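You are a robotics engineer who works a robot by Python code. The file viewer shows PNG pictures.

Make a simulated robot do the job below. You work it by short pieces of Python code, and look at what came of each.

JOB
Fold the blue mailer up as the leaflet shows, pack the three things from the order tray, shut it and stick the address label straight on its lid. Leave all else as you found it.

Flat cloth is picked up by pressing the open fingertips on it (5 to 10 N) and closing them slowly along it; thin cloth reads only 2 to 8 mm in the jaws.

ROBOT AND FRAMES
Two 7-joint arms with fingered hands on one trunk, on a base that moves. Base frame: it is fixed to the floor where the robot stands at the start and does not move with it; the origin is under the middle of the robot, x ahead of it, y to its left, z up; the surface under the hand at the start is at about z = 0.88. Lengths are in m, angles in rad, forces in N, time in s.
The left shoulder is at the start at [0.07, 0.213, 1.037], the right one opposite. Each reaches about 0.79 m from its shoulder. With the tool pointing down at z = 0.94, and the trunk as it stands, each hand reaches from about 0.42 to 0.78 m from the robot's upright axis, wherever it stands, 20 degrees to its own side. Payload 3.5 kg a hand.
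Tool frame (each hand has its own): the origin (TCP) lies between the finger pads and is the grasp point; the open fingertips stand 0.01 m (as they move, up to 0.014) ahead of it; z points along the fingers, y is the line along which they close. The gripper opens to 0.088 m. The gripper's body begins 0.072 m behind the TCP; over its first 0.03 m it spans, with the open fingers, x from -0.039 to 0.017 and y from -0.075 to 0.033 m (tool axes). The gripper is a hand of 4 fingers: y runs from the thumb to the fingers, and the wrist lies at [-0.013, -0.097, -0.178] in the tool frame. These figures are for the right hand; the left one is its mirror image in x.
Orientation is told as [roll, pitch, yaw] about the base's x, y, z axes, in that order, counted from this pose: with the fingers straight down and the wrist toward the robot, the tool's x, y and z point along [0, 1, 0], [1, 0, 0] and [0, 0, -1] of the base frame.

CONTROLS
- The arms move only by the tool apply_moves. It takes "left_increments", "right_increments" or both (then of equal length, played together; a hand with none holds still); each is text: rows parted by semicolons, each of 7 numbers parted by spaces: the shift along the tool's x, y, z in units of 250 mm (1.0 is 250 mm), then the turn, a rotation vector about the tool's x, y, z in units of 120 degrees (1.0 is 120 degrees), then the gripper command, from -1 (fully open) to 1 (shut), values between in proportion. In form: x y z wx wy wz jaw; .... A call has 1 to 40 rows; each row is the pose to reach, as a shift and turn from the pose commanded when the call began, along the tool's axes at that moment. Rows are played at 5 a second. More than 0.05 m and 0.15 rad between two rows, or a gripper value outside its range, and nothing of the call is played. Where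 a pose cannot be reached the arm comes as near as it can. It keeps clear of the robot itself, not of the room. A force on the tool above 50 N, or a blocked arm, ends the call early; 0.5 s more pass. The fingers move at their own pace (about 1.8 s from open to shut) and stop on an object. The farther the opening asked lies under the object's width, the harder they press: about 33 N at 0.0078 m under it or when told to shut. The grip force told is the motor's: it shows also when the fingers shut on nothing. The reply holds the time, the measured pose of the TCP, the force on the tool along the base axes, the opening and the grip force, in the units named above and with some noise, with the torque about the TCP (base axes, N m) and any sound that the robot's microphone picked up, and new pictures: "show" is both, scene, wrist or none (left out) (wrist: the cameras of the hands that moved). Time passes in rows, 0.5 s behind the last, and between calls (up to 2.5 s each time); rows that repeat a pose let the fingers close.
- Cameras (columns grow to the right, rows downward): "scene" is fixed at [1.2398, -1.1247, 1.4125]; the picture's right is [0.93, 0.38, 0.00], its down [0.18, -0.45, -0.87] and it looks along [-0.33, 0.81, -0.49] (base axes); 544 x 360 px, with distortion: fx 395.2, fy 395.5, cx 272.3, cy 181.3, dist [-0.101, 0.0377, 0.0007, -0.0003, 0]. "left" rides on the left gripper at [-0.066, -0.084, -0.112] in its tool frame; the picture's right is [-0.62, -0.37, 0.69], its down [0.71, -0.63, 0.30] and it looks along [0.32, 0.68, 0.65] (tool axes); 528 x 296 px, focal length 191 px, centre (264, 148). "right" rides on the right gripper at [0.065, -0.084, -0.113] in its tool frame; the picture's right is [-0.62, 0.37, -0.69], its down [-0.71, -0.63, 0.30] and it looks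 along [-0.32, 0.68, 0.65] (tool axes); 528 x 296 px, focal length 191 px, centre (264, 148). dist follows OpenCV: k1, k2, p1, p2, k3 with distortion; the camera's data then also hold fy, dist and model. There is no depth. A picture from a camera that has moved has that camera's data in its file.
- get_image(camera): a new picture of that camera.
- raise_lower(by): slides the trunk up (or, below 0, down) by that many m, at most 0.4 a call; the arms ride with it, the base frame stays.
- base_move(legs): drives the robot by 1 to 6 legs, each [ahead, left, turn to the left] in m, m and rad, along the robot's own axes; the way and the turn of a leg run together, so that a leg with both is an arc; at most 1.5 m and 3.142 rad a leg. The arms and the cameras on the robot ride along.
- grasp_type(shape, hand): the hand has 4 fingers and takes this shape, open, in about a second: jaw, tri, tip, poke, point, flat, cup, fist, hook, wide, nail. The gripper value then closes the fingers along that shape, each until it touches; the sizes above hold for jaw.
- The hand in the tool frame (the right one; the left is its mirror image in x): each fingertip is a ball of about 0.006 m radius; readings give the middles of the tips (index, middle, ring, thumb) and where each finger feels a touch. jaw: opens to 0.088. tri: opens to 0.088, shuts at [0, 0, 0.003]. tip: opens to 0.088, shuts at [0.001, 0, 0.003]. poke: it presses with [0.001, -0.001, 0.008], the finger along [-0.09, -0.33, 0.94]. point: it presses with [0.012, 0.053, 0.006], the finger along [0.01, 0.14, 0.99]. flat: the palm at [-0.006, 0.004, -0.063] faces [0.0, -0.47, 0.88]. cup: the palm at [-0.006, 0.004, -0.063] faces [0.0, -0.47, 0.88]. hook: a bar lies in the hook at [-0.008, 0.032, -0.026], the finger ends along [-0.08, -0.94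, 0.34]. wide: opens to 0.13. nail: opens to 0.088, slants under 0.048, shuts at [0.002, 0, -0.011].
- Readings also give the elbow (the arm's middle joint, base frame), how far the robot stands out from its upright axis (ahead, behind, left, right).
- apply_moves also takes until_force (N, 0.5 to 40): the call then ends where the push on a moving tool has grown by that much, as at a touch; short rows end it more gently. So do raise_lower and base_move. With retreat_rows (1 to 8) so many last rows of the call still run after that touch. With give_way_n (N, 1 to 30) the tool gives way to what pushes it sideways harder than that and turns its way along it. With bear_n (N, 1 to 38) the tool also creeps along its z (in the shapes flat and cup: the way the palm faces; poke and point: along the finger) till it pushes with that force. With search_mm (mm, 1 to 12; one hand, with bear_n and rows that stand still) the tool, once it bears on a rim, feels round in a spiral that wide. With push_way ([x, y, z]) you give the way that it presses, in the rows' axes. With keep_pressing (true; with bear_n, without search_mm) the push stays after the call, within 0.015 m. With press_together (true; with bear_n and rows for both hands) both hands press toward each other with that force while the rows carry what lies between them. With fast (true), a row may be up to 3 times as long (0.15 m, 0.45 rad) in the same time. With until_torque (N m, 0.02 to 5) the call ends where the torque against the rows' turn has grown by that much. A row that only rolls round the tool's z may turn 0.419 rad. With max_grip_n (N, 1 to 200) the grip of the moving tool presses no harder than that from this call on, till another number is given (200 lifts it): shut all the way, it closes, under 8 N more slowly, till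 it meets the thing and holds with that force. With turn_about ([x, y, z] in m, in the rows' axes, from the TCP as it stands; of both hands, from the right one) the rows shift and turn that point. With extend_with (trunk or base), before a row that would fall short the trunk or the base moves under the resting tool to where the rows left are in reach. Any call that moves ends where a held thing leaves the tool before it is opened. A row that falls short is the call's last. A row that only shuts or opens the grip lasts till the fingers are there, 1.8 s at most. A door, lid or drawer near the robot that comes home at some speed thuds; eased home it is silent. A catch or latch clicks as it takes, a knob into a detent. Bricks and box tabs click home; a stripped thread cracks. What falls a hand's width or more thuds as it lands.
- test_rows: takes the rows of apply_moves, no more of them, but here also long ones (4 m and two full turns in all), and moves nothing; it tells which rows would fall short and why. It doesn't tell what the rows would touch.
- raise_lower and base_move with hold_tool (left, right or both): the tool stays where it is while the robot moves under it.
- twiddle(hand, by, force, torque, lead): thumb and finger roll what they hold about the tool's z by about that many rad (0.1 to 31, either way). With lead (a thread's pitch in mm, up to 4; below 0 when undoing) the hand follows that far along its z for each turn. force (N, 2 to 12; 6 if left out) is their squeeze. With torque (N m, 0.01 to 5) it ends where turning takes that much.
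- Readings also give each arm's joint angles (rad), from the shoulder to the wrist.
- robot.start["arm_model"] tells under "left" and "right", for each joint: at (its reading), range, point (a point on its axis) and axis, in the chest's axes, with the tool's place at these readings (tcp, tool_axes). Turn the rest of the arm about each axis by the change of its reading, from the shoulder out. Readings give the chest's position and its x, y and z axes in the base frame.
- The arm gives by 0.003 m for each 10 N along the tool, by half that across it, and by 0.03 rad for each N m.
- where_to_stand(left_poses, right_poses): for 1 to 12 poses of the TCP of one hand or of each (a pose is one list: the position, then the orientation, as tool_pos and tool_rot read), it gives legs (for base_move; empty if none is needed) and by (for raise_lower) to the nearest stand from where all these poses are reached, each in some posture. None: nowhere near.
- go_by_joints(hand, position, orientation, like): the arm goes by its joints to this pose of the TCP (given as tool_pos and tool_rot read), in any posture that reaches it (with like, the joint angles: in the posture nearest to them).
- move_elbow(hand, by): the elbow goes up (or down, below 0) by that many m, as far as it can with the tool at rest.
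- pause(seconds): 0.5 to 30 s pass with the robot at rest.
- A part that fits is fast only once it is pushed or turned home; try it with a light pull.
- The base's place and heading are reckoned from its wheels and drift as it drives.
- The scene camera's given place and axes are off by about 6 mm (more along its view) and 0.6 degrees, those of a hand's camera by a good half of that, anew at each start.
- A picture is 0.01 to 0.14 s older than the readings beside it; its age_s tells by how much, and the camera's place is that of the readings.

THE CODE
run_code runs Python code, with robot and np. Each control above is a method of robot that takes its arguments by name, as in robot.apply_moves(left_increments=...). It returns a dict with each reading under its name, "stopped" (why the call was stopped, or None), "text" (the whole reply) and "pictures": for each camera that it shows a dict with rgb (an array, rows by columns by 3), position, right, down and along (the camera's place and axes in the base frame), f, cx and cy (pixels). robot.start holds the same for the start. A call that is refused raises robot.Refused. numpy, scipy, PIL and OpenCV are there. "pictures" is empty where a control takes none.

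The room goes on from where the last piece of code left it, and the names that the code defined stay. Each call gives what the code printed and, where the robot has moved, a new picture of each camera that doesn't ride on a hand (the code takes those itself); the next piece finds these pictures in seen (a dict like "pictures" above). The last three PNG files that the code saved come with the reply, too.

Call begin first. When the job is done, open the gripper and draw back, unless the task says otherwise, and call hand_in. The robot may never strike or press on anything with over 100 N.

Request:
begin()

```text
The code runs in /workdir/runs/start0.
clock: 0.0
left_tool_pos: [0.5595, 0.0524, 1.1165]
left_tool_rot: [0.001, 0.003, 0.0]
left_contact_force: [1.2, 1.4, 0.3]
left_moment: [0.01, -0.01, -0.03]
left_finger_gap: 0.0875
left_gripper_force: 0.0
left_shape: jaw
left_fingertips: [[-0.0053, 0.0491, 0.0024], [0.0091, 0.0509, 0.0027], [0.0225, 0.05, 0.0003], [-0.0001, -0.0503, 0.0018]]
left_joint angles: [2.806, -0.106, 0.476, 1.349, 0.483, -0.785, 0.005]
left_elbow: [0.1905, 0.1681, 1.3025]
right_tool_pos: [0.4439, -0.3458, 1.133]
right_tool_rot: [-0.001, 0.003, -0.001]
right_contact_force: [0.5, 0.0, 0.8]
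right_moment: [0.0, 0.0, -0.02]
right_finger_gap: 0.0874
right_gripper_force: 0.0
right_shape: jaw
right_fingertips: [[0.0045, 0.0488, 0.0024], [-0.0088, 0.049, 0.003], [-0.0233, 0.05, 0.0006], [0.0004, -0.0495, 0.0015]]
right_joint angles: [2.964, -0.18, -0.941, 1.709, -1.004, -0.663, 0.086]
right_elbow: [0.138, -0.1843, 1.3269]
trunk travel left (down, up): [-0.6, 0.24]
robot x, y, heading: [-0.0003, -0.0022, 0.0]
stands out: [0.624, 0.265, 0.27, 0.403]
chest position: [0.0029, -0.0013, 1.0358]
chest axes: [[1.0, 0.0, -0.0025], [0.0, 1.0, 0.0008], [0.0025, -0.0008, 1.0]]
at 0 s; pictures: scene
```

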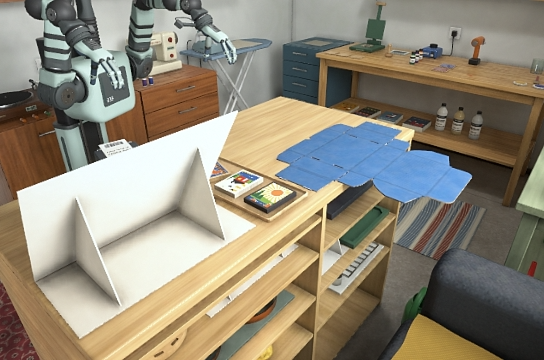

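```python
from PIL import Image
import json
print(robot.start.keys())
print(robot.start['text'])
print(robot.start['arm_model'])
def save(p,name,scale=2):
    im=Image.fromarray(p['rgb']); im=im.resize((im.width*scale,im.height*scale),Image.LANCZOS); im.save(name)
for c in ['scene','left','right']:
    r=robot.get_image(camera=c)
    print(r.keys())
    p=r['pictures'][c]
    print({k:v for k,v in p.items() if k!='rgb'})
    save(p,c+'.png')
```

```text
dict_keys(['stopped', 'text', 'clock', 'left_tool_pos', 'left_tool_rot', 'left_contact_force', 'left_moment', 'left_finger_gap', 'left_gripper_force', 'left_shape', 'left_fingertips', 'left_joint angles', 'left_elbow', 'right_tool_pos', 'right_tool_rot', 'right_contact_force', 'right_moment', 'right_finger_gap', 'right_gripper_force', 'right_shape', 'right_fingertips', 'right_joint angles', 'right_elbow', 'trunk travel left (down, up)', 'robot x, y, heading', 'stands out', 'chest position', 'chest axes', 'pictures', 'arm_model'])
clock: 0.0
left_tool_pos: [0.5595, 0.0524, 1.1165]
left_tool_rot: [0.001, 0.003, 0.0]
left_contact_force: [1.2, 1.4, 0.3]
left_moment: [0.01, -0.01, -0.03]
left_finger_gap: 0.0875
left_gripper_force: 0.0
left_shape: jaw
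left_fingertips: [[-0.0053, 0.0491, 0.0024], [0.0091, 0.0509, 0.0027], [0.0225, 0.05, 0.0003], [-0.0001, -0.0503, 0.0018]]
left_joint angles: [2.806, -0.106, 0.476, 1.349, 0.483, -0.785, 0.005]
left_elbow: [0.1905, 0.1681, 1.3025]
right_tool_pos: [0.4439, -0.3458, 1.133]
right_tool_rot: [-0.001, 0.003, -0.001]
right_contact_force: [0.5, 0.0, 0.8]
right_moment: [0.0, 0.0, -0.02]
right_finger_gap: 0.0874
right_gripper_force: 0.0
right_shape: jaw
right_fingertips: [[0.0045, 0.0488, 0.0024], [-0.0088, 0.049, 0.003], [-0.0233, 0.05, 0.0006], [0.0004, -0.0495, 0.0015]]
right_joint angles: [2.964, -0.18, -0.941, 1.709, -1.004, -0.663, 0.086]
right_elbow: [0.138, -0.1843, 1.3269]
trunk travel left (down, up): [-0.6, 0.24]
robot x, y, heading: [-0.0003, -0.0022, 0.0]
stands out: [0.624, 0.265, 0.27, 0.403]
chest position: [0.0029, -0.0013, 1.0358]
chest axes: [[1.0, 0.0, -0.0025], [0.0, 1.0, 0.0008], [0.0025, -0.0008, 1.0]]
{'left': {'at': [2.80701, -0.10594, 0.4756, 1.35001, 0.48293, -0.78487, 0.00489], 'range': [[-1.15192, 2.96706], [-0.40143, 2.56563], [-2.56563, 2.56563], [0.03491, 2.51327], [-1.46608, 1.46608], [-2.00713, 2.00713], [-3.00197, 3.00197]], 'point': [[0.0674, 0.1462, 0.0002], [0.0674, 0.2137, 0.0002], [0.0961, 0.2044, 0.0834], [0.1869, 0.1695, 0.2679], [0.3849, 0.0658, 0.2697], [0.4565, 0.0656, 0.2599], [0.4898, 0.0655, 0.2161]], 'axis': [[0.0, -1.0, 0.0008], [-0.9453, 0.0003, 0.3261], [-0.3243, 0.1051, -0.9401], [0.4636, 0.884, -0.0611], [0.1357, -0.0027, 0.9907], [-0.0039, -1.0, -0.0022], [-0.6049, 0.0006, 0.7963]], 'slides': [False, False, False, False, False, False, False], 'tcp': [0.5541, 0.0528, 0.0824], 'tool_axes': [[0.0, 1.0, -0.0008], [1.0, 0.0, 0.0039], [0.0039, -0.0008, -1.0]]}, 'right': {'at': [2.96444, -0.18012, -0.94056, 1.70885, -1.00339, -0.6634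, 0.08604], 'range': [[-1.15192, 2.96706], [-0.40143, 2.56563], [-2.56563, 2.56563], [0.03491, 2.51327], [-1.46608, 1.46608], [-2.00713, 2.00713], [-3.00197, 3.00197]], 'point': [[0.0674, -0.1446, 0.0004], [0.0674, -0.2121, 0.0005], [0.0826, -0.1962, 0.0862], [0.1354, -0.182, 0.2875], [0.2704, -0.3599, 0.2948], [0.3402, -0.3561, 0.2763], [0.3735, -0.3562, 0.2325]], 'axis': [[0.0, -1.0, 0.0008], [0.9848, -0.0001, -0.1738], [0.171, 0.18, 0.9687], [0.7772, 0.5796, -0.2449], [-0.2528, -0.0689, -0.9651], [0.0683, -0.9962, 0.0532], [0.6048, -0.0011, -0.7964]], 'slides': [False, False, False, False, False, False, False], 'tcp': [0.4377, -0.3438, 0.0988], 'tool_axes': [[0.0001, 1.0, -0.0013], [1.0, -0.0001, 0.0037], [0.0037, -0.0013, -1.0]]}}
dict_keys(['stopped', 'text', 'taken', 'pictures'])
{'position': array([ 1.2398, -1.1247,  1.4125]), 'right': array([0.9266, 0.3761, 0.    ]), 'down': array([ 0.1843, -0.454 , -0.8717]), 'along': array([-0.3279,  0.8077, -0.49  ]), 'f': 395.2, 'cx': 272.3, 'cy': 181.3, 'fy': 395.5, 'dist': array([-0.101 ,  0.0377,  0.0007, -0.0003,  0.    ]), 'model': 'radial', 'age_s': 0.027}
dict_keys(['stopped', 'text', 'taken', 'pictures'])
{'position': array([ 0.4752, -0.0144,  1.2296]), 'right': array([-0.3676, -0.6203, -0.6929]), 'down': array([-0.6313,  0.7136, -0.3039]), 'along': array([ 0.6829,  0.3257, -0.6538]), 'f': 190.9, 'cx': 264.0, 'cy': 148.0, 'age_s': 0.045}
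dict_keys(['stopped', 'text', 'taken', 'pictures'])
{'position': array([ 0.3606, -0.2791,  1.2456]), 'right': array([ 0.3682, -0.6198,  0.693 ]), 'down': array([-0.6306, -0.7142, -0.3036]), 'along': array([ 0.6831, -0.3253, -0.6538]), 'f': 190.9, 'cx': 264.0, 'cy': 148.0, 'age_s': 0.031}
at 0 s; pictures: scene.png, left.png, right.png
```

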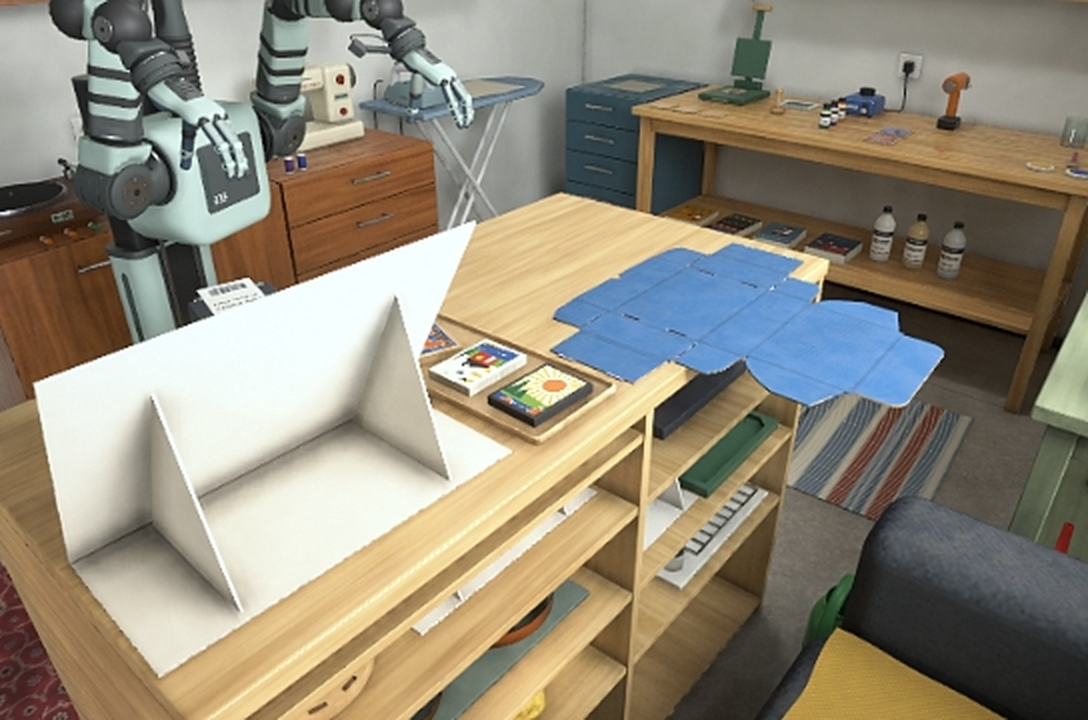

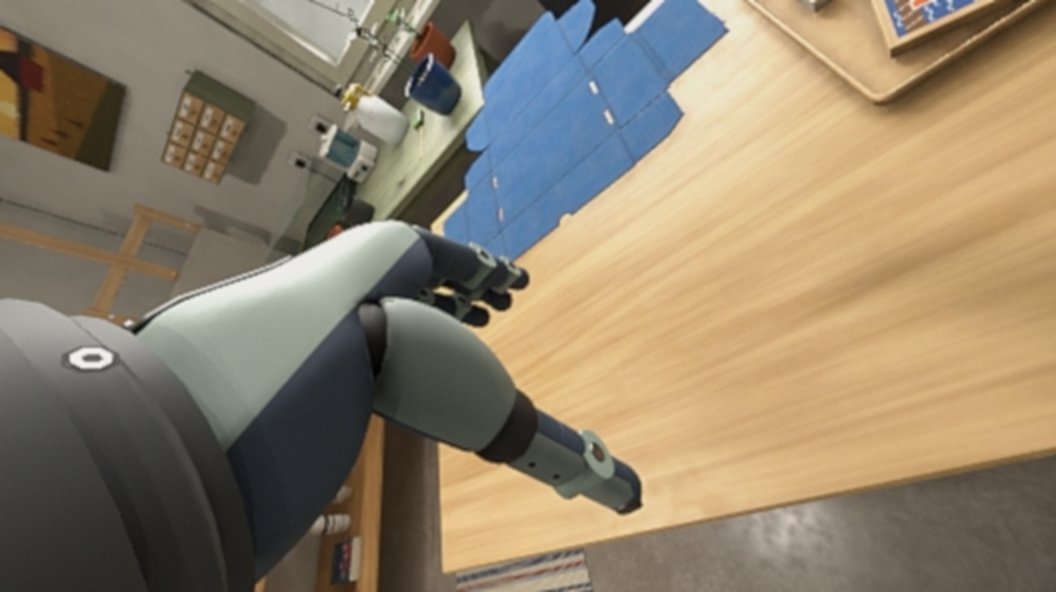

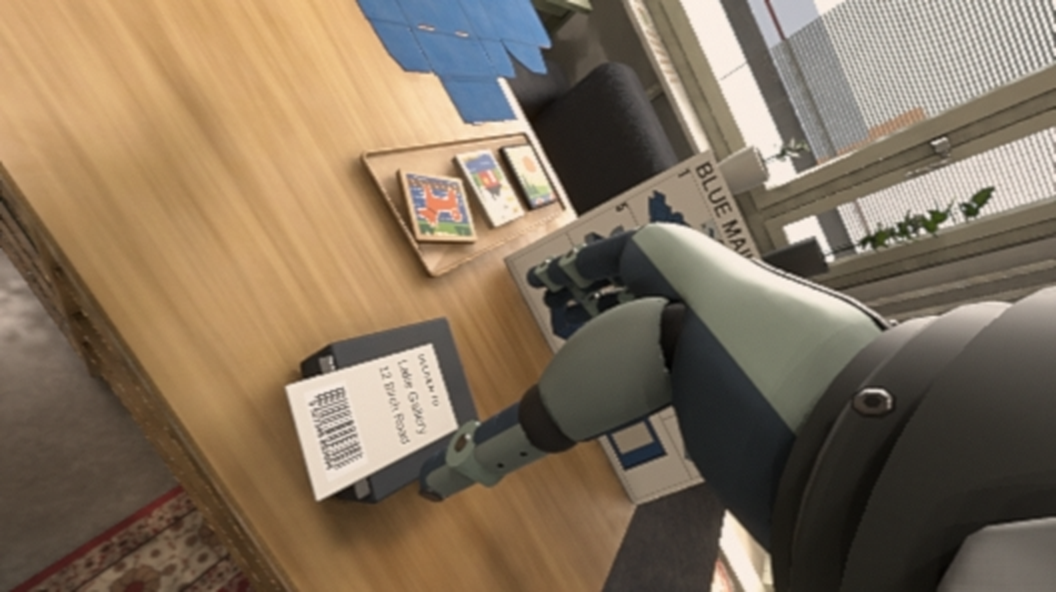

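```python
import cv2
src='''
import numpy as np, cv2
from PIL import Image, ImageDraw
from scipy.spatial.transform import Rotation as Rot
np.set_printoptions(precision=4,suppress=True,linewidth=160)
R0=np.array([[0,1,0],[1,0,0],[0,0,-1]],float).T
def rpy2R(r): return Rot.from_euler('xyz',r).as_matrix()@R0
def R2rpy(R): return Rot.from_matrix(R@R0.T).as_euler('xyz')
def A(*a): return np.array(a,float)
def unit(v): v=np.array(v,float); return v/np.linalg.norm(v)
def rot(ax,deg): return Rot.from_rotvec(unit(ax)*np.radians(deg)).as_matrix()
def Kd(p):
    K=np.array([[p['f'],0,p['cx']],[0,p.get('fy',p['f']),p['cy']],[0,0,1]],float)
    d=np.array(p.get('dist',np.zeros(5)),float)
    return K,d
def camR(p): return np.array([p['right'],p['down'],p['along']],float)
def ray(p,u,v):
    K,d=Kd(p)
    x=cv2.undistortPoints(np.array([[[u,v]]],float),K,d)[0,0]
    r=camR(p).T@A(x[0],x[1],1); return r/np.linalg.norm(r)
def onz(p,u,v,z):
    r=ray(p,u,v); o=np.array(p['position']); return o+r*(z-o[2])/r[2]
def proj(p,X):
    X=np.atleast_2d(np.array(X,float)); K,d=Kd(p)
    C=(X-np.array(p['position']))@camR(p).T
    x=C[:,0]/C[:,2]; y=C[:,1]/C[:,2]; r2=x*x+y*y
    k=1+d[0]*r2+d[1]*r2*r2+d[4]*r2**3
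    xd=x*k+2*d[2]*x*y+d[3]*(r2+2*x*x); yd=y*k+d[2]*(r2+2*y*y)+2*d[3]*x*y
    out=np.stack([K[0,0]*xd+K[0,2],K[1,1]*yd+K[1,2]],1)
    out[C[:,2]<0.005]=-1e4
    return out
def tri(obs):
    M=np.zeros((3,3)); b=np.zeros(3)
    for p,u,v in obs:
        r=ray(p,u,v); P=np.eye(3)-np.outer(r,r); M+=P; b+=P@np.array(p['position'])
    X=np.linalg.solve(M,b)
    return X,[np.round(proj(p,X)[0]-A(u,v),1) for p,u,v in obs]
def save(p,name,scale=2,crop=None):
    im=Image.fromarray(p['rgb'] if isinstance(p,dict) else p)
    if crop: im=im.crop(crop)
    im=im.resize((int(im.width*scale),int(im.height*scale)),Image.LANCZOS); im.save(name)
def ortho(p,z,x0,x1,y0,y1,res=0.001,name=None,grid=0.05):
    # up = +x, left = +y
    xs=np.arange(x1,x0,-res); ys=np.arange(y1,y0,-res)
    X,Y=np.meshgrid(xs,ys,indexing='ij')
    uv=proj(p,np.stack([X.ravel(),Y.ravel(),np.full(X.size,z)],1)).astype(np.float32)
    im=cv2.remap(p['rgb'],uv[:,0].reshape(X.shape),uv[:,1].reshape(X.shape),cv2.INTER_CUBIC)
    I=Image.fromarray(im); d=ImageDraw.Draw(I,'RGBA')
    if grid:
        for x in np.arange(np.ceil(x0/grid)*grid,x1,grid):
            r=(x1-x)/res; d.line([(0,r),(I.width,r)],fill=(255,255,0,70)); d.text((2,r),'%.2f'%x,fill=(255,0,0))
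        for y in np.arange(np.ceil(y0/grid)*grid,y1,grid):
            c=(y1-y)/res; d.line([(c,0),(c,I.height)],fill=(255,255,0,70)); d.text((c+2,2),'%.2f'%y,fill=(255,0,0))
    if name: I.save(name)
    return I
'''
open('/workdir/h.py','w').write(src); exec(src)
ps=robot.get_image(camera='scene')['pictures']['scene']
pl=robot.get_image(camera='left')['pictures']['left']
pr=robot.get_image(camera='right')['pictures']['right']
ortho(ps,0.88,0.2,1.3,-0.9,0.6,0.0015,'o1.png',0.1)
ortho(pl,0.88,0.2,1.3,-0.9,0.6,0.0015,'o2.png',0.1)
ortho(pr,0.88,0.2,1.3,-0.9,0.6,0.0015,'o3.png',0.1)
```

```text
at 0 s; pictures: o1.png, o2.png, o3.png
```

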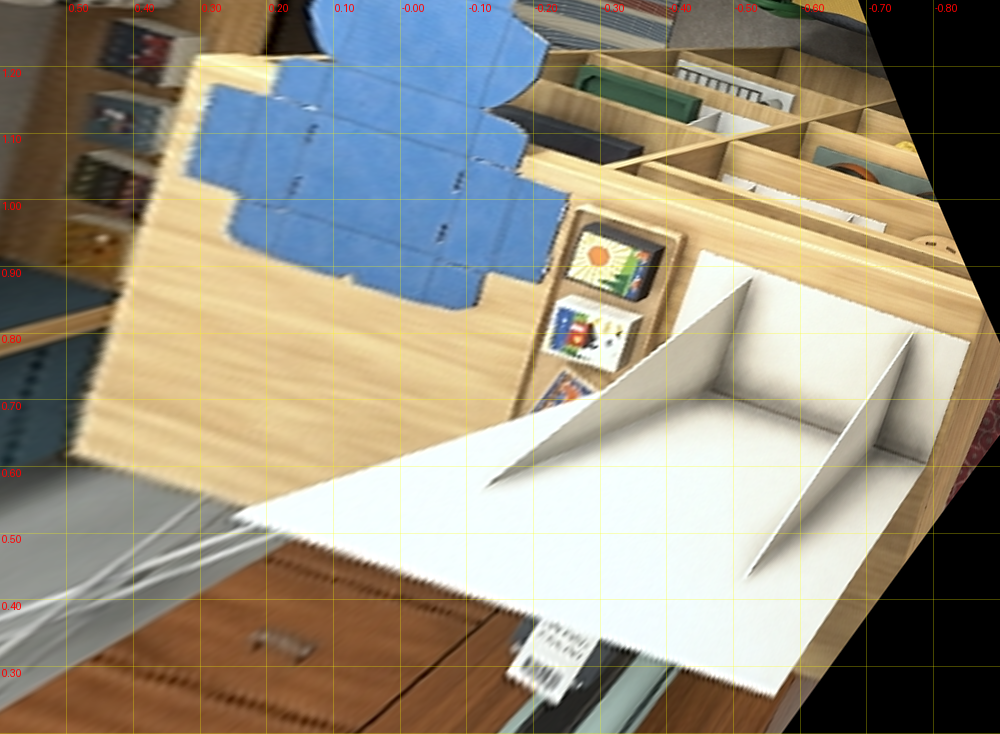

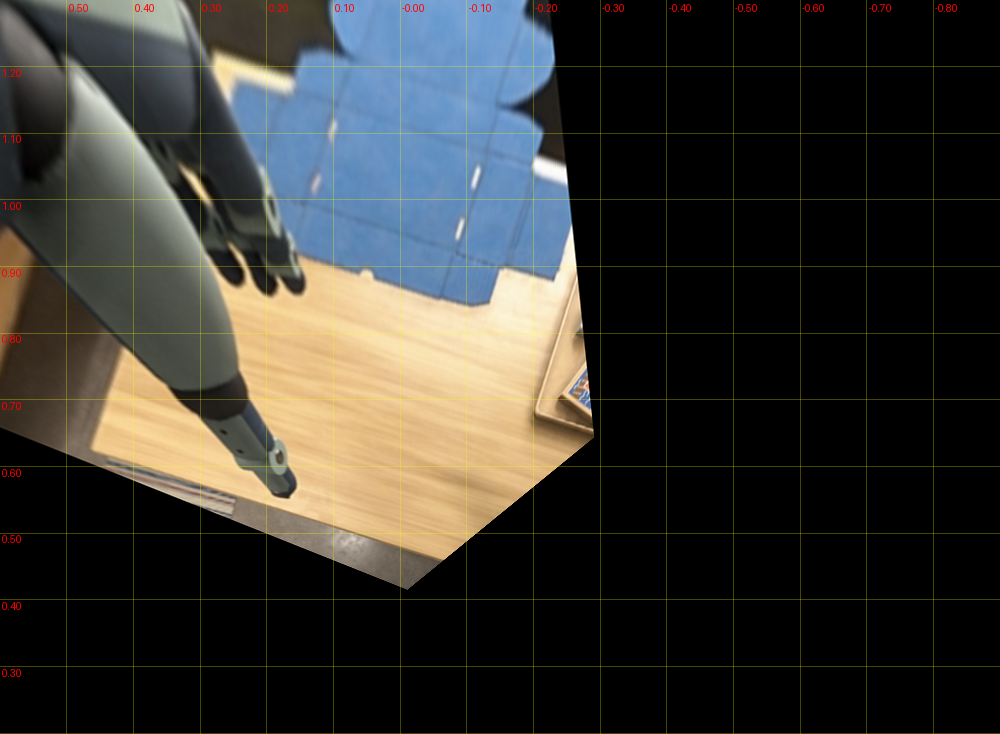

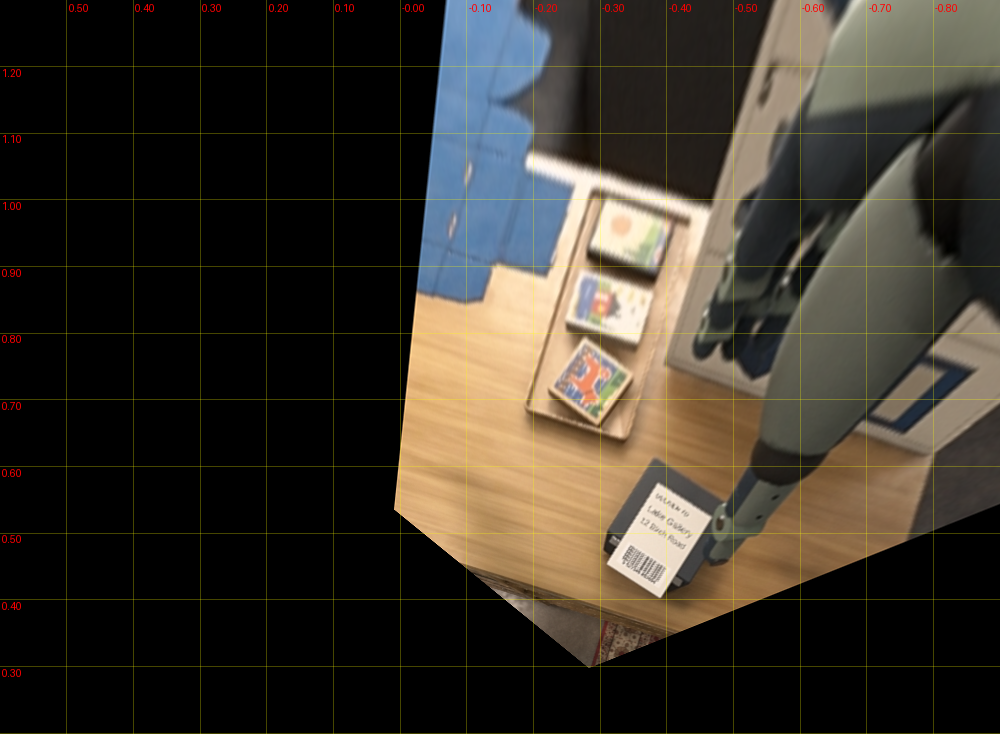

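```python
src2='''
ST={}
GR={'left':-1.0,'right':-1.0}
def upd(r):
    for k,v in r.items():
        if k not in('pictures','text'): ST[k]=v
    return r
def pose(h): return np.array(ST[h+'_tool_pos'],float), rpy2R(ST[h+'_tool_rot'])
def brief(r,hs=('left','right')):
    s='t=%.1f stop=%s'%(r['clock'],r['stopped'])
    for h in hs:
        s+='\\n  %s p=%s rpy=%s F=%s gap=%.4f g=%.1f'%(h,np.array(r[h+'_tool_pos']),np.round(np.degrees(r[h+'_tool_rot']),1),r[h+'_contact_force'],r[h+'_finger_gap'],r[h+'_gripper_force'])
    for l in r['text'].split('\\n'):
        k=l.split(':')[0]
        if k not in r or 'touch' in k or 'sound' in k or 'hear' in k: s+='\\n  | '+l
    print(s)
def g_of(gap): return float(np.clip(1-2*gap/0.088,-1,1))
def interp(start,wps,n_list):
    out=[]; p0,Ra,g0=start
    for (p1,Rb,g1),n in zip(wps,n_list):
        rv=Rot.from_matrix(Ra.T@Rb).as_rotvec()
        for i in range(1,n+1):
            s=i/n; out.append((p0+(p1-p0)*s,Ra@Rot.from_rotvec(rv*s).as_matrix(),g0+(g1-g0)*s))
        p0,Ra,g0=p1,Rb,g1
    return out
def rows_txt(base,pts):
    p0,Ra=base; rows=[]
    for p,R,g in pts:
        d=Ra.T@(p-p0)/0.25; w=Rot.from_matrix(Ra.T@R).as_rotvec()/np.radians(120)
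        rows.append(' '.join('%.5f'%x for x in [*d,*w,np.clip(g,-1,1)]))
    return '; '.join(rows)
def fill(h,wps):
    p,R=pose(h); g=GR[h]; out=[]
    for w in wps:
        w=list(w)+[None]*(3-len(w))
        p=p if w[0] is None else np.array(w[0],float); R=R if w[1] is None else w[1]; g=g if w[2] is None else w[2]
        out.append((p,R,g))
    return out
def plan(left,right,step,astep):
    W={h:fill(h,w) for h,w in (('left',left),('right',right)) if w}
    m=max(len(w) for w in W.values())
    for h in W: W[h]+= [W[h][-1]]*(m-len(W[h]))
    ns=[1]*m
    for h,w in W.items():
        p,R=pose(h)
        for i,(p1,R1,g) in enumerate(w):
            ns[i]=max(ns[i],int(np.ceil(np.linalg.norm(p1-p)/step-1e-6)),int(np.ceil(Rot.from_matrix(R.T@R1).magnitude()/astep-1e-6))); p,R=p1,R1
    return {h:interp((*pose(h),GR[h]),w,ns) for h,w in W.items()}
def mv(left=None,right=None,step=0.03,astep=0.12,hold=0,quiet=False,**kw):
    P=plan(left,right,step,astep)
    for h in P: P[h]+=[P[h][-1]]*hold
    n=len(next(iter(P.values()))); base={h:pose(h) for h in P}
    for i in range(0,n,40):
        a={h+'_increments':rows_txt(base[h],P[h][i:i+40]) for h in P}
        r=upd(robot.apply_moves(**a,**kw))
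        for h in P: base[h]=P[h][i:i+40][-1][:2]; GR[h]=P[h][i:i+40][-1][2]
        if r['stopped']: break
    if not quiet: brief(r,list(P))
    return r
def test(left=None,right=None,step=0.08,astep=0.3):
    P=plan(left,right,step,astep)
    r=robot.test_rows(**{h+'_increments':rows_txt(pose(h),P[h][:40]) for h in P})
    print(r['text']); return r
def pic(c): return robot.get_image(camera=c)['pictures'][c]
CAM={'left':(A(-0.066,-0.084,-0.112),np.array([[-0.62,-0.37,0.69],[0.71,-0.63,0.30],[0.32,0.68,0.65]])),
     'right':(A(0.065,-0.084,-0.113),np.array([[-0.62,0.37,-0.69],[-0.71,-0.63,0.30],[-0.32,0.68,0.65]]))}
def RY(yaw=0,pitch=0,roll=0): return rpy2R(np.radians([roll,pitch,yaw]))
def vcam(h,p,R):
    c,M=CAM[h]; M=M@R.T
    return dict(position=p+R@c,right=M[0],down=M[1],along=M[2],f=190.9,cx=264,cy=148)
def rect(p,look,up,f=400,W=900,H=700,name=None):
    # virtual pinhole at the same place looking at a point
    z=unit(np.array(look)-p['position']); x=unit(np.cross(z,up)); y=np.cross(z,x)
    u,v=np.meshgrid(np.arange(W)-W/2,np.arange(H)-H/2)
    D=u[...,None]/f*x+v[...,None]/f*y+z
    uv=proj(p,p['position']+D.reshape(-1,3)).astype(np.float32)
    im=cv2.remap(p['rgb'],uv[:,0].reshape(H,W),uv[:,1].reshape(H,W),cv2.INTER_CUBIC)
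    if name: Image.fromarray(im).save(name)
    return dict(rgb=im,position=p['position'],right=x,down=y,along=z,f=f,cx=W/2,cy=H/2)
'''
open('/workdir/h2.py','w').write(src2); exec(src2)
upd(robot.start)
# leaflet corners
print(tri([(ps,474/2,222/2),(pr,712/2,150/2)]))
for yaw in [-30,-45,-60,-75]:
  for pitch in [0,-20,-40]:
    p=A(0.42,-0.5,1.13); R=RY(yaw,pitch)
    print(yaw,pitch,vcam('right',p,R)['position'],proj(vcam('right',p,R),[[0.76,-0.40,0.89],[0.62,-0.79,0.89],[0.85,-0.43,1.15],[0.71,-0.82,1.15]]).round().tolist())
```

```text
(array([ 0.8882, -0.4473,  1.1478]), [array([ 0. , -0.1]), array([-0. ,  0.1])])
-30 0 [ 0.3798 -0.4017  1.243 ] [[147.0, 32.0], [277.0, 150.0], [237.0, -116.0], [364.0, 88.0]]
-30 -20 [ 0.3507 -0.3849  1.2075] [[97.0, 68.0], [243.0, 181.0], [195.0, -41.0], [312.0, 116.0]]
-30 -40 [ 0.3339 -0.3752  1.1626] [[27.0, 103.0], [209.0, 220.0], [155.0, 7.0], [272.0, 144.0]]
-45 0 [ 0.4066 -0.3946  1.243 ] [[85.0, 13.0], [262.0, 123.0], [151.0, -228.0], [342.0, 45.0]]
-45 -20 [ 0.3828 -0.3709  1.2075] [[22.0, 44.0], [225.0, 156.0], [125.0, -126.0], [290.0, 83.0]]
-45 -40 [ 0.3691 -0.3572  1.1626] [[-83.0, 71.0], [187.0, 194.0], [90.0, -67.0], [248.0, 116.0]]
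-60 0 [ 0.4343 -0.3948  1.243 ] [[-3.0, -1.0], [243.0, 97.0], [-54.0, -469.0], [315.0, -1.0]]
-60 -20 [ 0.4175 -0.3657  1.2075] [[-108.0, 18.0], [203.0, 132.0], [-31.0, -305.0], [264.0, 47.0]]
-60 -40 [ 0.4078 -0.3489  1.1626] [[-331.0, 21.0], [160.0, 171.0], [-47.0, -222.0], [221.0, 84.0]]
-75 0 [ 0.461 -0.402  1.243] [[-137.0, -1.0], [217.0, 73.0], [-1331.0, -1894.0], [279.0, -57.0]]
-75 -20 [ 0.4524 -0.3696  1.2075] [[-386.0, -11.0], [175.0, 109.0], [-875.0, -1246.0], [231.0, 4.0]]
-75 -40 [ 0.4473 -0.3509  1.1626] [[-1489.0, -150.0], [126.0, 148.0], [-708.0, -966.0], [189.0, 47.0]]
at 0 s; pictures: none, as the robot has not moved
```

```python
w=[(A(0.45,-0.47,1.13),RY(-35,-45))]
test(right=w)
r=mv(right=w)
p=pic('right'); save(p,'a.png',2)
rect(p,A(0.75,-0.62,1.01),A(0,0,1),f=700,W=1100,H=800,name='b.png');
```

```text
every row is in reach
right fingertips at the last pose, as now bent (base frame): [[0.481, -0.485, 1.164], [0.474, -0.498, 1.164], [0.464, -0.508, 1.166], [0.42, -0.449, 1.094]]
t=2.8 stop=None
  right p=[ 0.4515 -0.4674  1.127 ] rpy=[ -0.1 -45.  -35.1] F=[-0.1, -0.8, 0.1] gap=0.0876 g=0.0
at 3 s; pictures: scene, a.png, b.png
```

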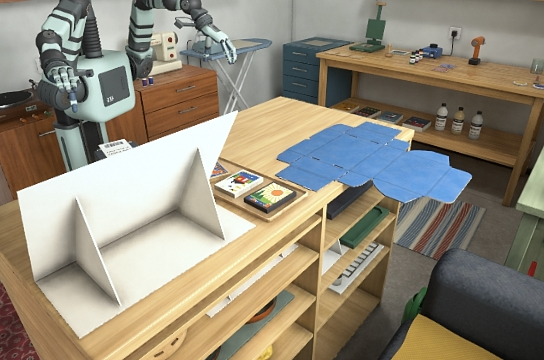

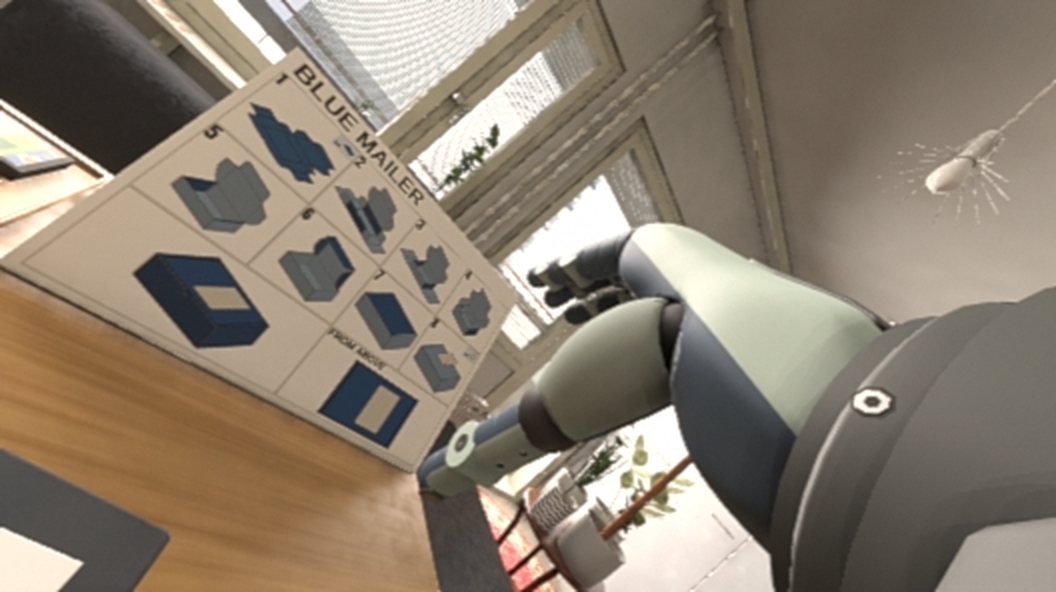

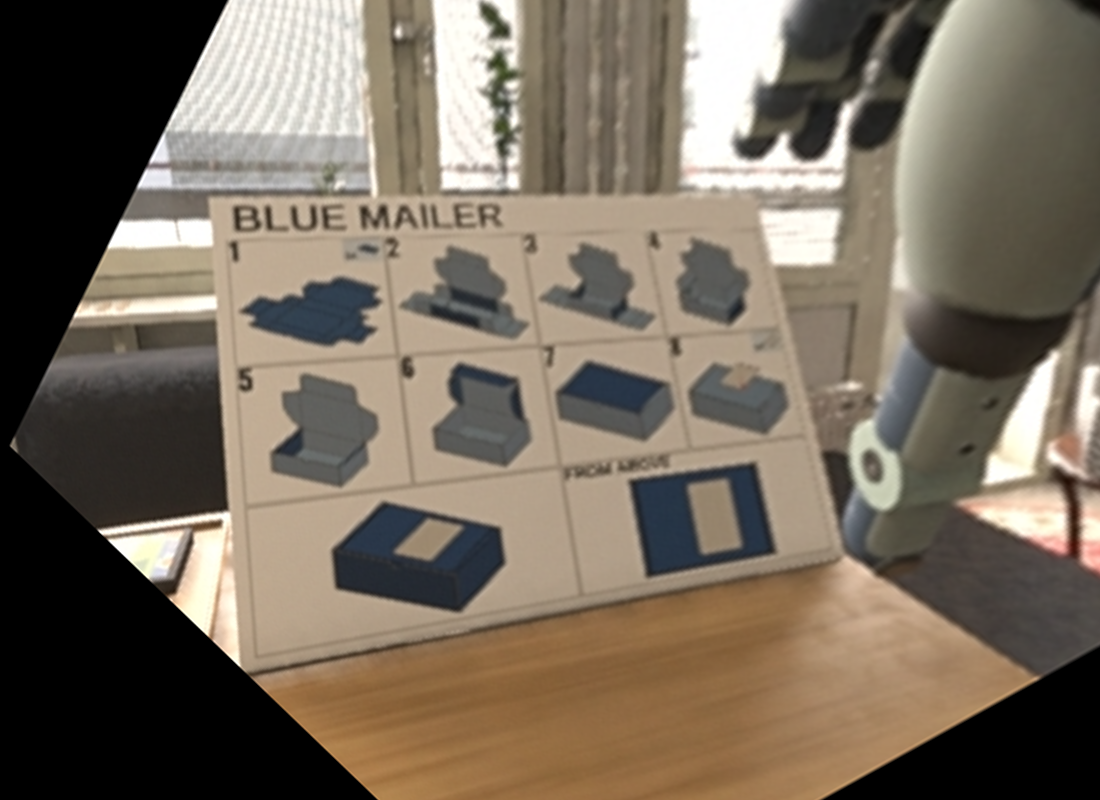

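```python
pA=p
TL,e=tri([(ps,474/2,222/2),(pr,712/2,150/2),(pA,298/2,47/2)]);print(TL,e)
TR,e=tri([(ps,34/2,382/2),(pA,517/2,303/2)]);print(TR,e)
BL,e=tri([(pr,504/2,258/2),(pA,-4/2,264/2)]);print(BL,e)
BR,e=tri([(pr,634/2,505/2),(pA,415/2,473/2),(ps,68/2,563/2)]);print(BR,e)
BL=BR+TL-TR; print(BL)
ex=unit(TR-TL); ey=unit(TR-BR); n=np.cross(ex,ey); print(n, pA['position'], (pA['position']-TL)@n, (pose('right')[0]-TL)@n, (pA['position']-TL)@ex,(pA['position']-TL)@ey)
for yaw,pitch in [(-35,-45),(-50,-45),(-60,-45),(-50,-30),(-60,-60),(-75,-60)]:
    R=RY(yaw,pitch); c=vcam('right',A(0,0,0),R)
    print(yaw,pitch,proj(c,c['position']-n).round(), 'tips nearer than cam by',[round(float((c['position']-R@A(*t))@n),3) for t in [(0,0.05,0.01),(0,-0.05,0.01),(0,0.035,-0.01)]])
```

```text
[ 0.8878 -0.4464  1.1476] [array([ 0. , -0.1]), array([-0.3, -0.1]), array([0.4, 0.3])]
[ 0.7428 -0.837   1.1414] [array([1.4, 0.6]), array([0.6, 0.1])]
[ 0.7614 -0.4     0.8768] [array([0.6, 0.3]), array([-2.3, -0.1])]
[ 0.6131 -0.7933  0.8873] [array([1.3, 0.8]), array([-1.2,  0.6]), array([ 0.8, -0.1])]
[ 0.7582 -0.4027  0.8935]
[-0.8276  0.2997  0.4739] [ 0.3736 -0.333   1.1487] 0.4600531011942598 0.34502450632263443 0.07261827512419092 -0.24723884449665787
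-35 -45 [[ 80. 135.]] tips nearer than cam by [0.136, 0.109, 0.113]
-50 -45 [[-7. 87.]] tips nearer than cam by [0.106, 0.086, 0.085]
-60 -45 [[-107.   41.]] tips nearer than cam by [0.082, 0.068, 0.063]
-50 -30 [[72. 49.]] tips nearer than cam by [0.125, 0.083, 0.103]
-60 -60 [[-334.   78.]] tips nearer than cam by [0.054, 0.062, 0.039]
-75 -60 [[-1613.  -259.]] tips nearer than cam by [0.015, 0.03, 0.004]
at 3 s; pictures: none, as the robot has not moved
```

```python
r=upd(robot.base_move(legs=[[0,0,-0.30],[0.10,0,0]])); brief(r); print(r['robot x, y, heading'],r['stands out'])
R=RY(-35,-45)
def camto(h,c,R): return c-R@CAM[h][0]
for a,b in [(0.08,-0.09),(0.2,-0.09),(0.33,-0.09),(0.33,-0.17),(0.1,-0.17)]:
    c=TL+ex*a+ey*b+n*0.19
    print(camto('right',c,R)); test(right=[(camto('right',c,R),R)])
```

```text
t=5.6 stop=None
  left p=[ 0.6441 -0.1486  1.1173] rpy=[  0.1   0.1 -17.4] F=[0.4, -0.8, 0.0] gap=0.0875 g=0.1
  right p=[ 0.3824 -0.6094  1.1295] rpy=[  0.2 -45.  -52.7] F=[0.1, -0.5, 0.4] gap=0.0876 g=0.0
[0.0898, -0.028, -0.298] [0.623, 0.265, 0.271, 0.516]
[ 0.7391 -0.584   1.1367]
every row is in reach
right fingertips at the last pose, as now bent (base frame): [[0.772, -0.6, 1.169], [0.766, -0.612, 1.169], [0.756, -0.623, 1.171], [0.711, -0.564, 1.1]]
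[ 0.6974 -0.6965  1.1349]
every row is in reach
right fingertips at the last pose, as now bent (base frame): [[0.731, -0.713, 1.167], [0.724, -0.725, 1.167], [0.714, -0.735, 1.169], [0.67, -0.676, 1.098]]
[ 0.6521 -0.8183  1.133 ]
right hand would fall short: row 5 (row 5: the arm is stretched; short by 0.032 m and 0.035 rad; no clear posture reaches the last pose from here; it does with the base 0.1 m ahead and 0.0 to the left; with extend_with the robot looks for a place from which the rows are in reach)
right fingertips at the last pose, as now bent (base frame): [[0.686, -0.835, 1.165], [0.679, -0.847, 1.165], [0.669, -0.857, 1.168], [0.625, -0.798, 1.096]]
[ 0.6162 -0.8062  1.0625]
every row is in reach
right fingertips at the last pose, as now bent (base frame): [[0.65, -0.823, 1.095], [0.643, -0.835, 1.095], [0.633, -0.845, 1.097], [0.589, -0.786, 1.026]]
[ 0.6962 -0.5906  1.066 ]
every row is in reach
right fingertips at the last pose, as now bent (base frame): [[0.729, -0.607, 1.098], [0.723, -0.619, 1.098], [0.713, -0.629, 1.1], [0.669, -0.571, 1.029]]
at 6 s; pictures: scene
```

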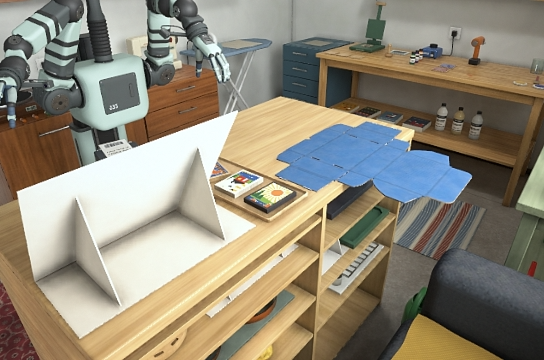

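```python
def planeview(ps_,O,ex,ey,a0,a1,b0,b1,res,name,gain=1.0):
    a=np.arange(a0,a1,res); b=np.arange(b1,b0,-res); AA,BB=np.meshgrid(a,b)
    X=O+AA[...,None]*ex+BB[...,None]*ey; acc=0
    for p in ps_:
        uv=proj(p,X.reshape(-1,3)).astype(np.float32)
        acc=acc+cv2.remap(p['rgb'],uv[:,0].reshape(AA.shape),uv[:,1].reshape(AA.shape),cv2.INTER_CUBIC).astype(float)
    im=np.clip(255*(acc/len(ps_)/255)**(1/gain),0,255).astype(np.uint8); Image.fromarray(im).save(name)
LP=[]
for i,(a,b) in enumerate([(0.08,-0.09),(0.2,-0.10),(0.30,-0.13)]):
    c=TL+ex*a+ey*b+n*0.185
    mv(right=[(camto('right',c,R),R)],hold=2)
    p=pic('right'); LP.append(p)
    planeview([p],TL,ex,ey,a-0.13,a+0.15,-0.21,0.01,0.00027,'l%d.png'%i,1.5)
```

```text
t=8.9 stop=None
  right p=[ 0.7438 -0.5842  1.1337] rpy=[  0.2 -44.9 -35. ] F=[0.1, 0.9, 0.2] gap=0.0876 g=0.0
t=10.5 stop=None
  right p=[ 0.6984 -0.6988  1.1252] rpy=[ -0.2 -45.2 -34.7] F=[0.4, -0.4, -0.1] gap=0.0876 g=0.0
t=12.1 stop=None
  right p=[ 0.6483 -0.7834  1.096 ] rpy=[  0.  -44.8 -35.1] F=[-0.3, 0.4, -0.5] gap=0.0876 g=0.1
at 12 s; pictures: scene, l0.png, l1.png, l2.png
```

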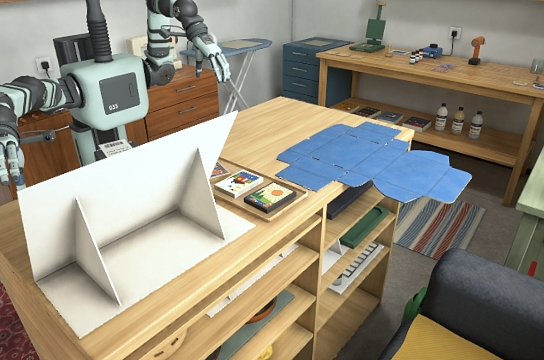

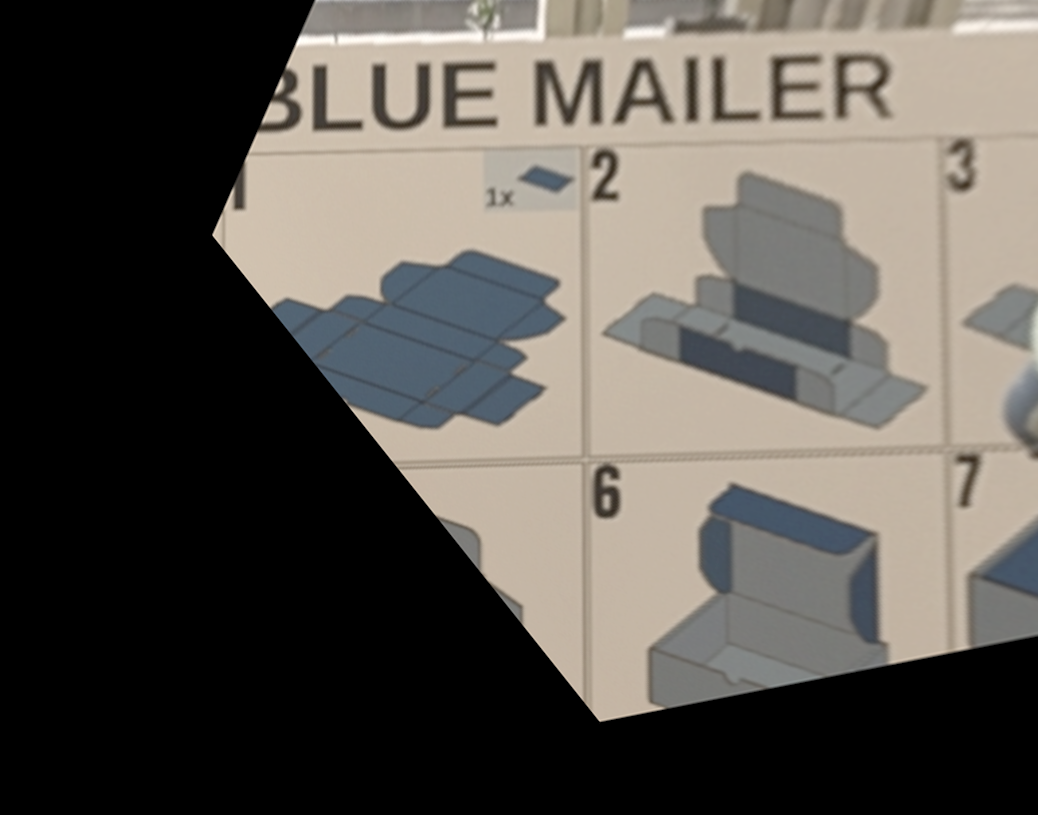

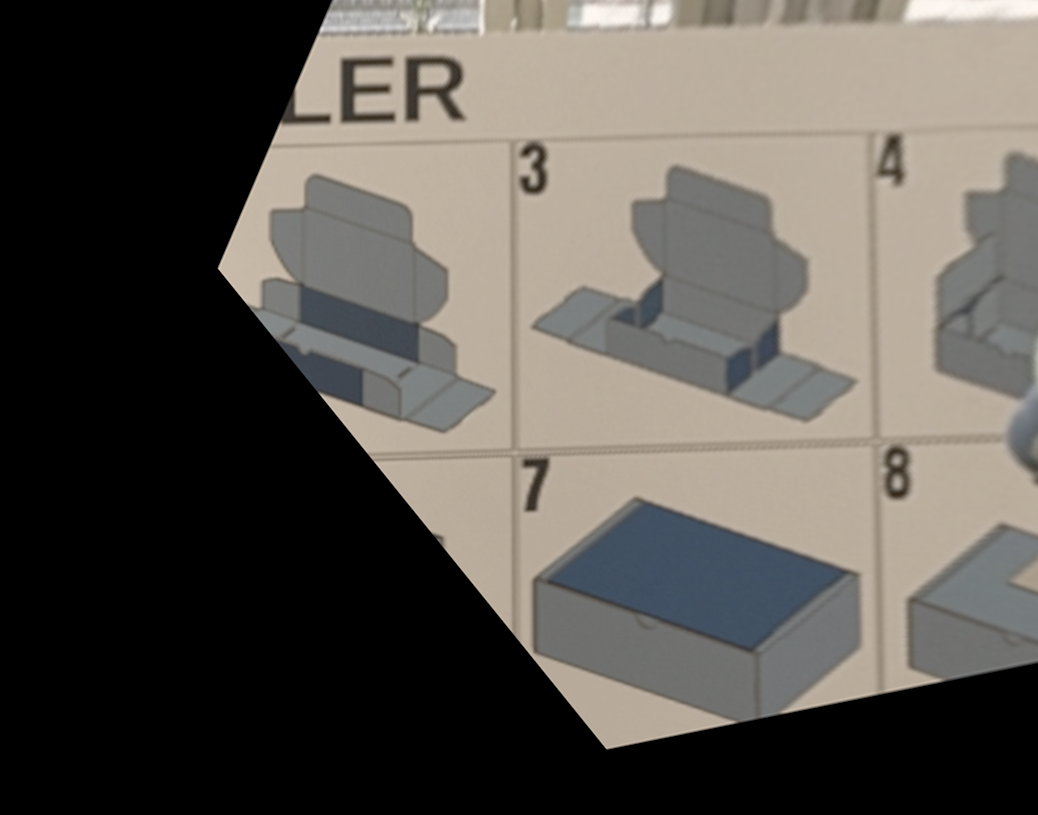

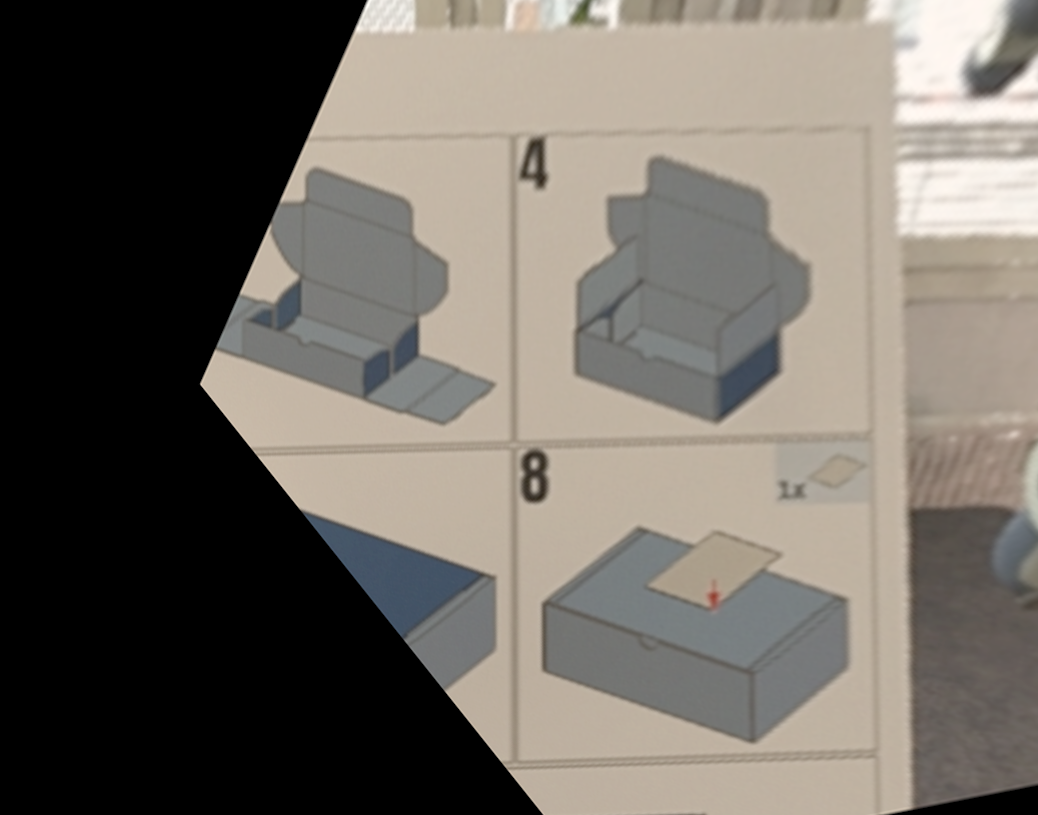

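```python
for i,(a,b,d) in enumerate([(0.27,-0.21,0.19),(0.09,-0.20,0.21),(0.02,-0.13,0.19)]):
    c=TL+ex*a+ey*b+n*d
    print(c,camto('right',c,R))
    mv(right=[(camto('right',c,R),R)],hold=2)
    p=pic('right'); LP.append(p)
    planeview([p],TL,ex,ey,a-0.09,a+0.18,b-0.11,b+0.09,0.00027,'l%d.png'%i,1.5)
```

```text
[ 0.5423 -0.6107  1.0487] [ 0.6191 -0.7439  1.0282]
t=13.4 stop=None
  right p=[ 0.6136 -0.7457  1.0264] rpy=[  0.  -44.8 -35.1] F=[-0.3, 0.2, 0.4] gap=0.0876 g=0.0
[ 0.5928 -0.4375  1.0697] [ 0.6697 -0.5707  1.0492]
t=15.5 stop=None
  right p=[ 0.6757 -0.5648  1.0489] rpy=[ -0.1 -44.8 -35.1] F=[0.2, 0.3, 0.5] gap=0.0876 g=0.1
[ 0.6652 -0.3885  1.1229] [ 0.742  -0.5217  1.1024]
t=16.9 stop=None
  right p=[ 0.7392 -0.5274  1.104 ] rpy=[  0.2 -45.3 -35.1] F=[0.4, 0.9, 0.4] gap=0.0876 g=0.0
at 17 s; pictures: scene, l0.png, l1.png, l2.png
```

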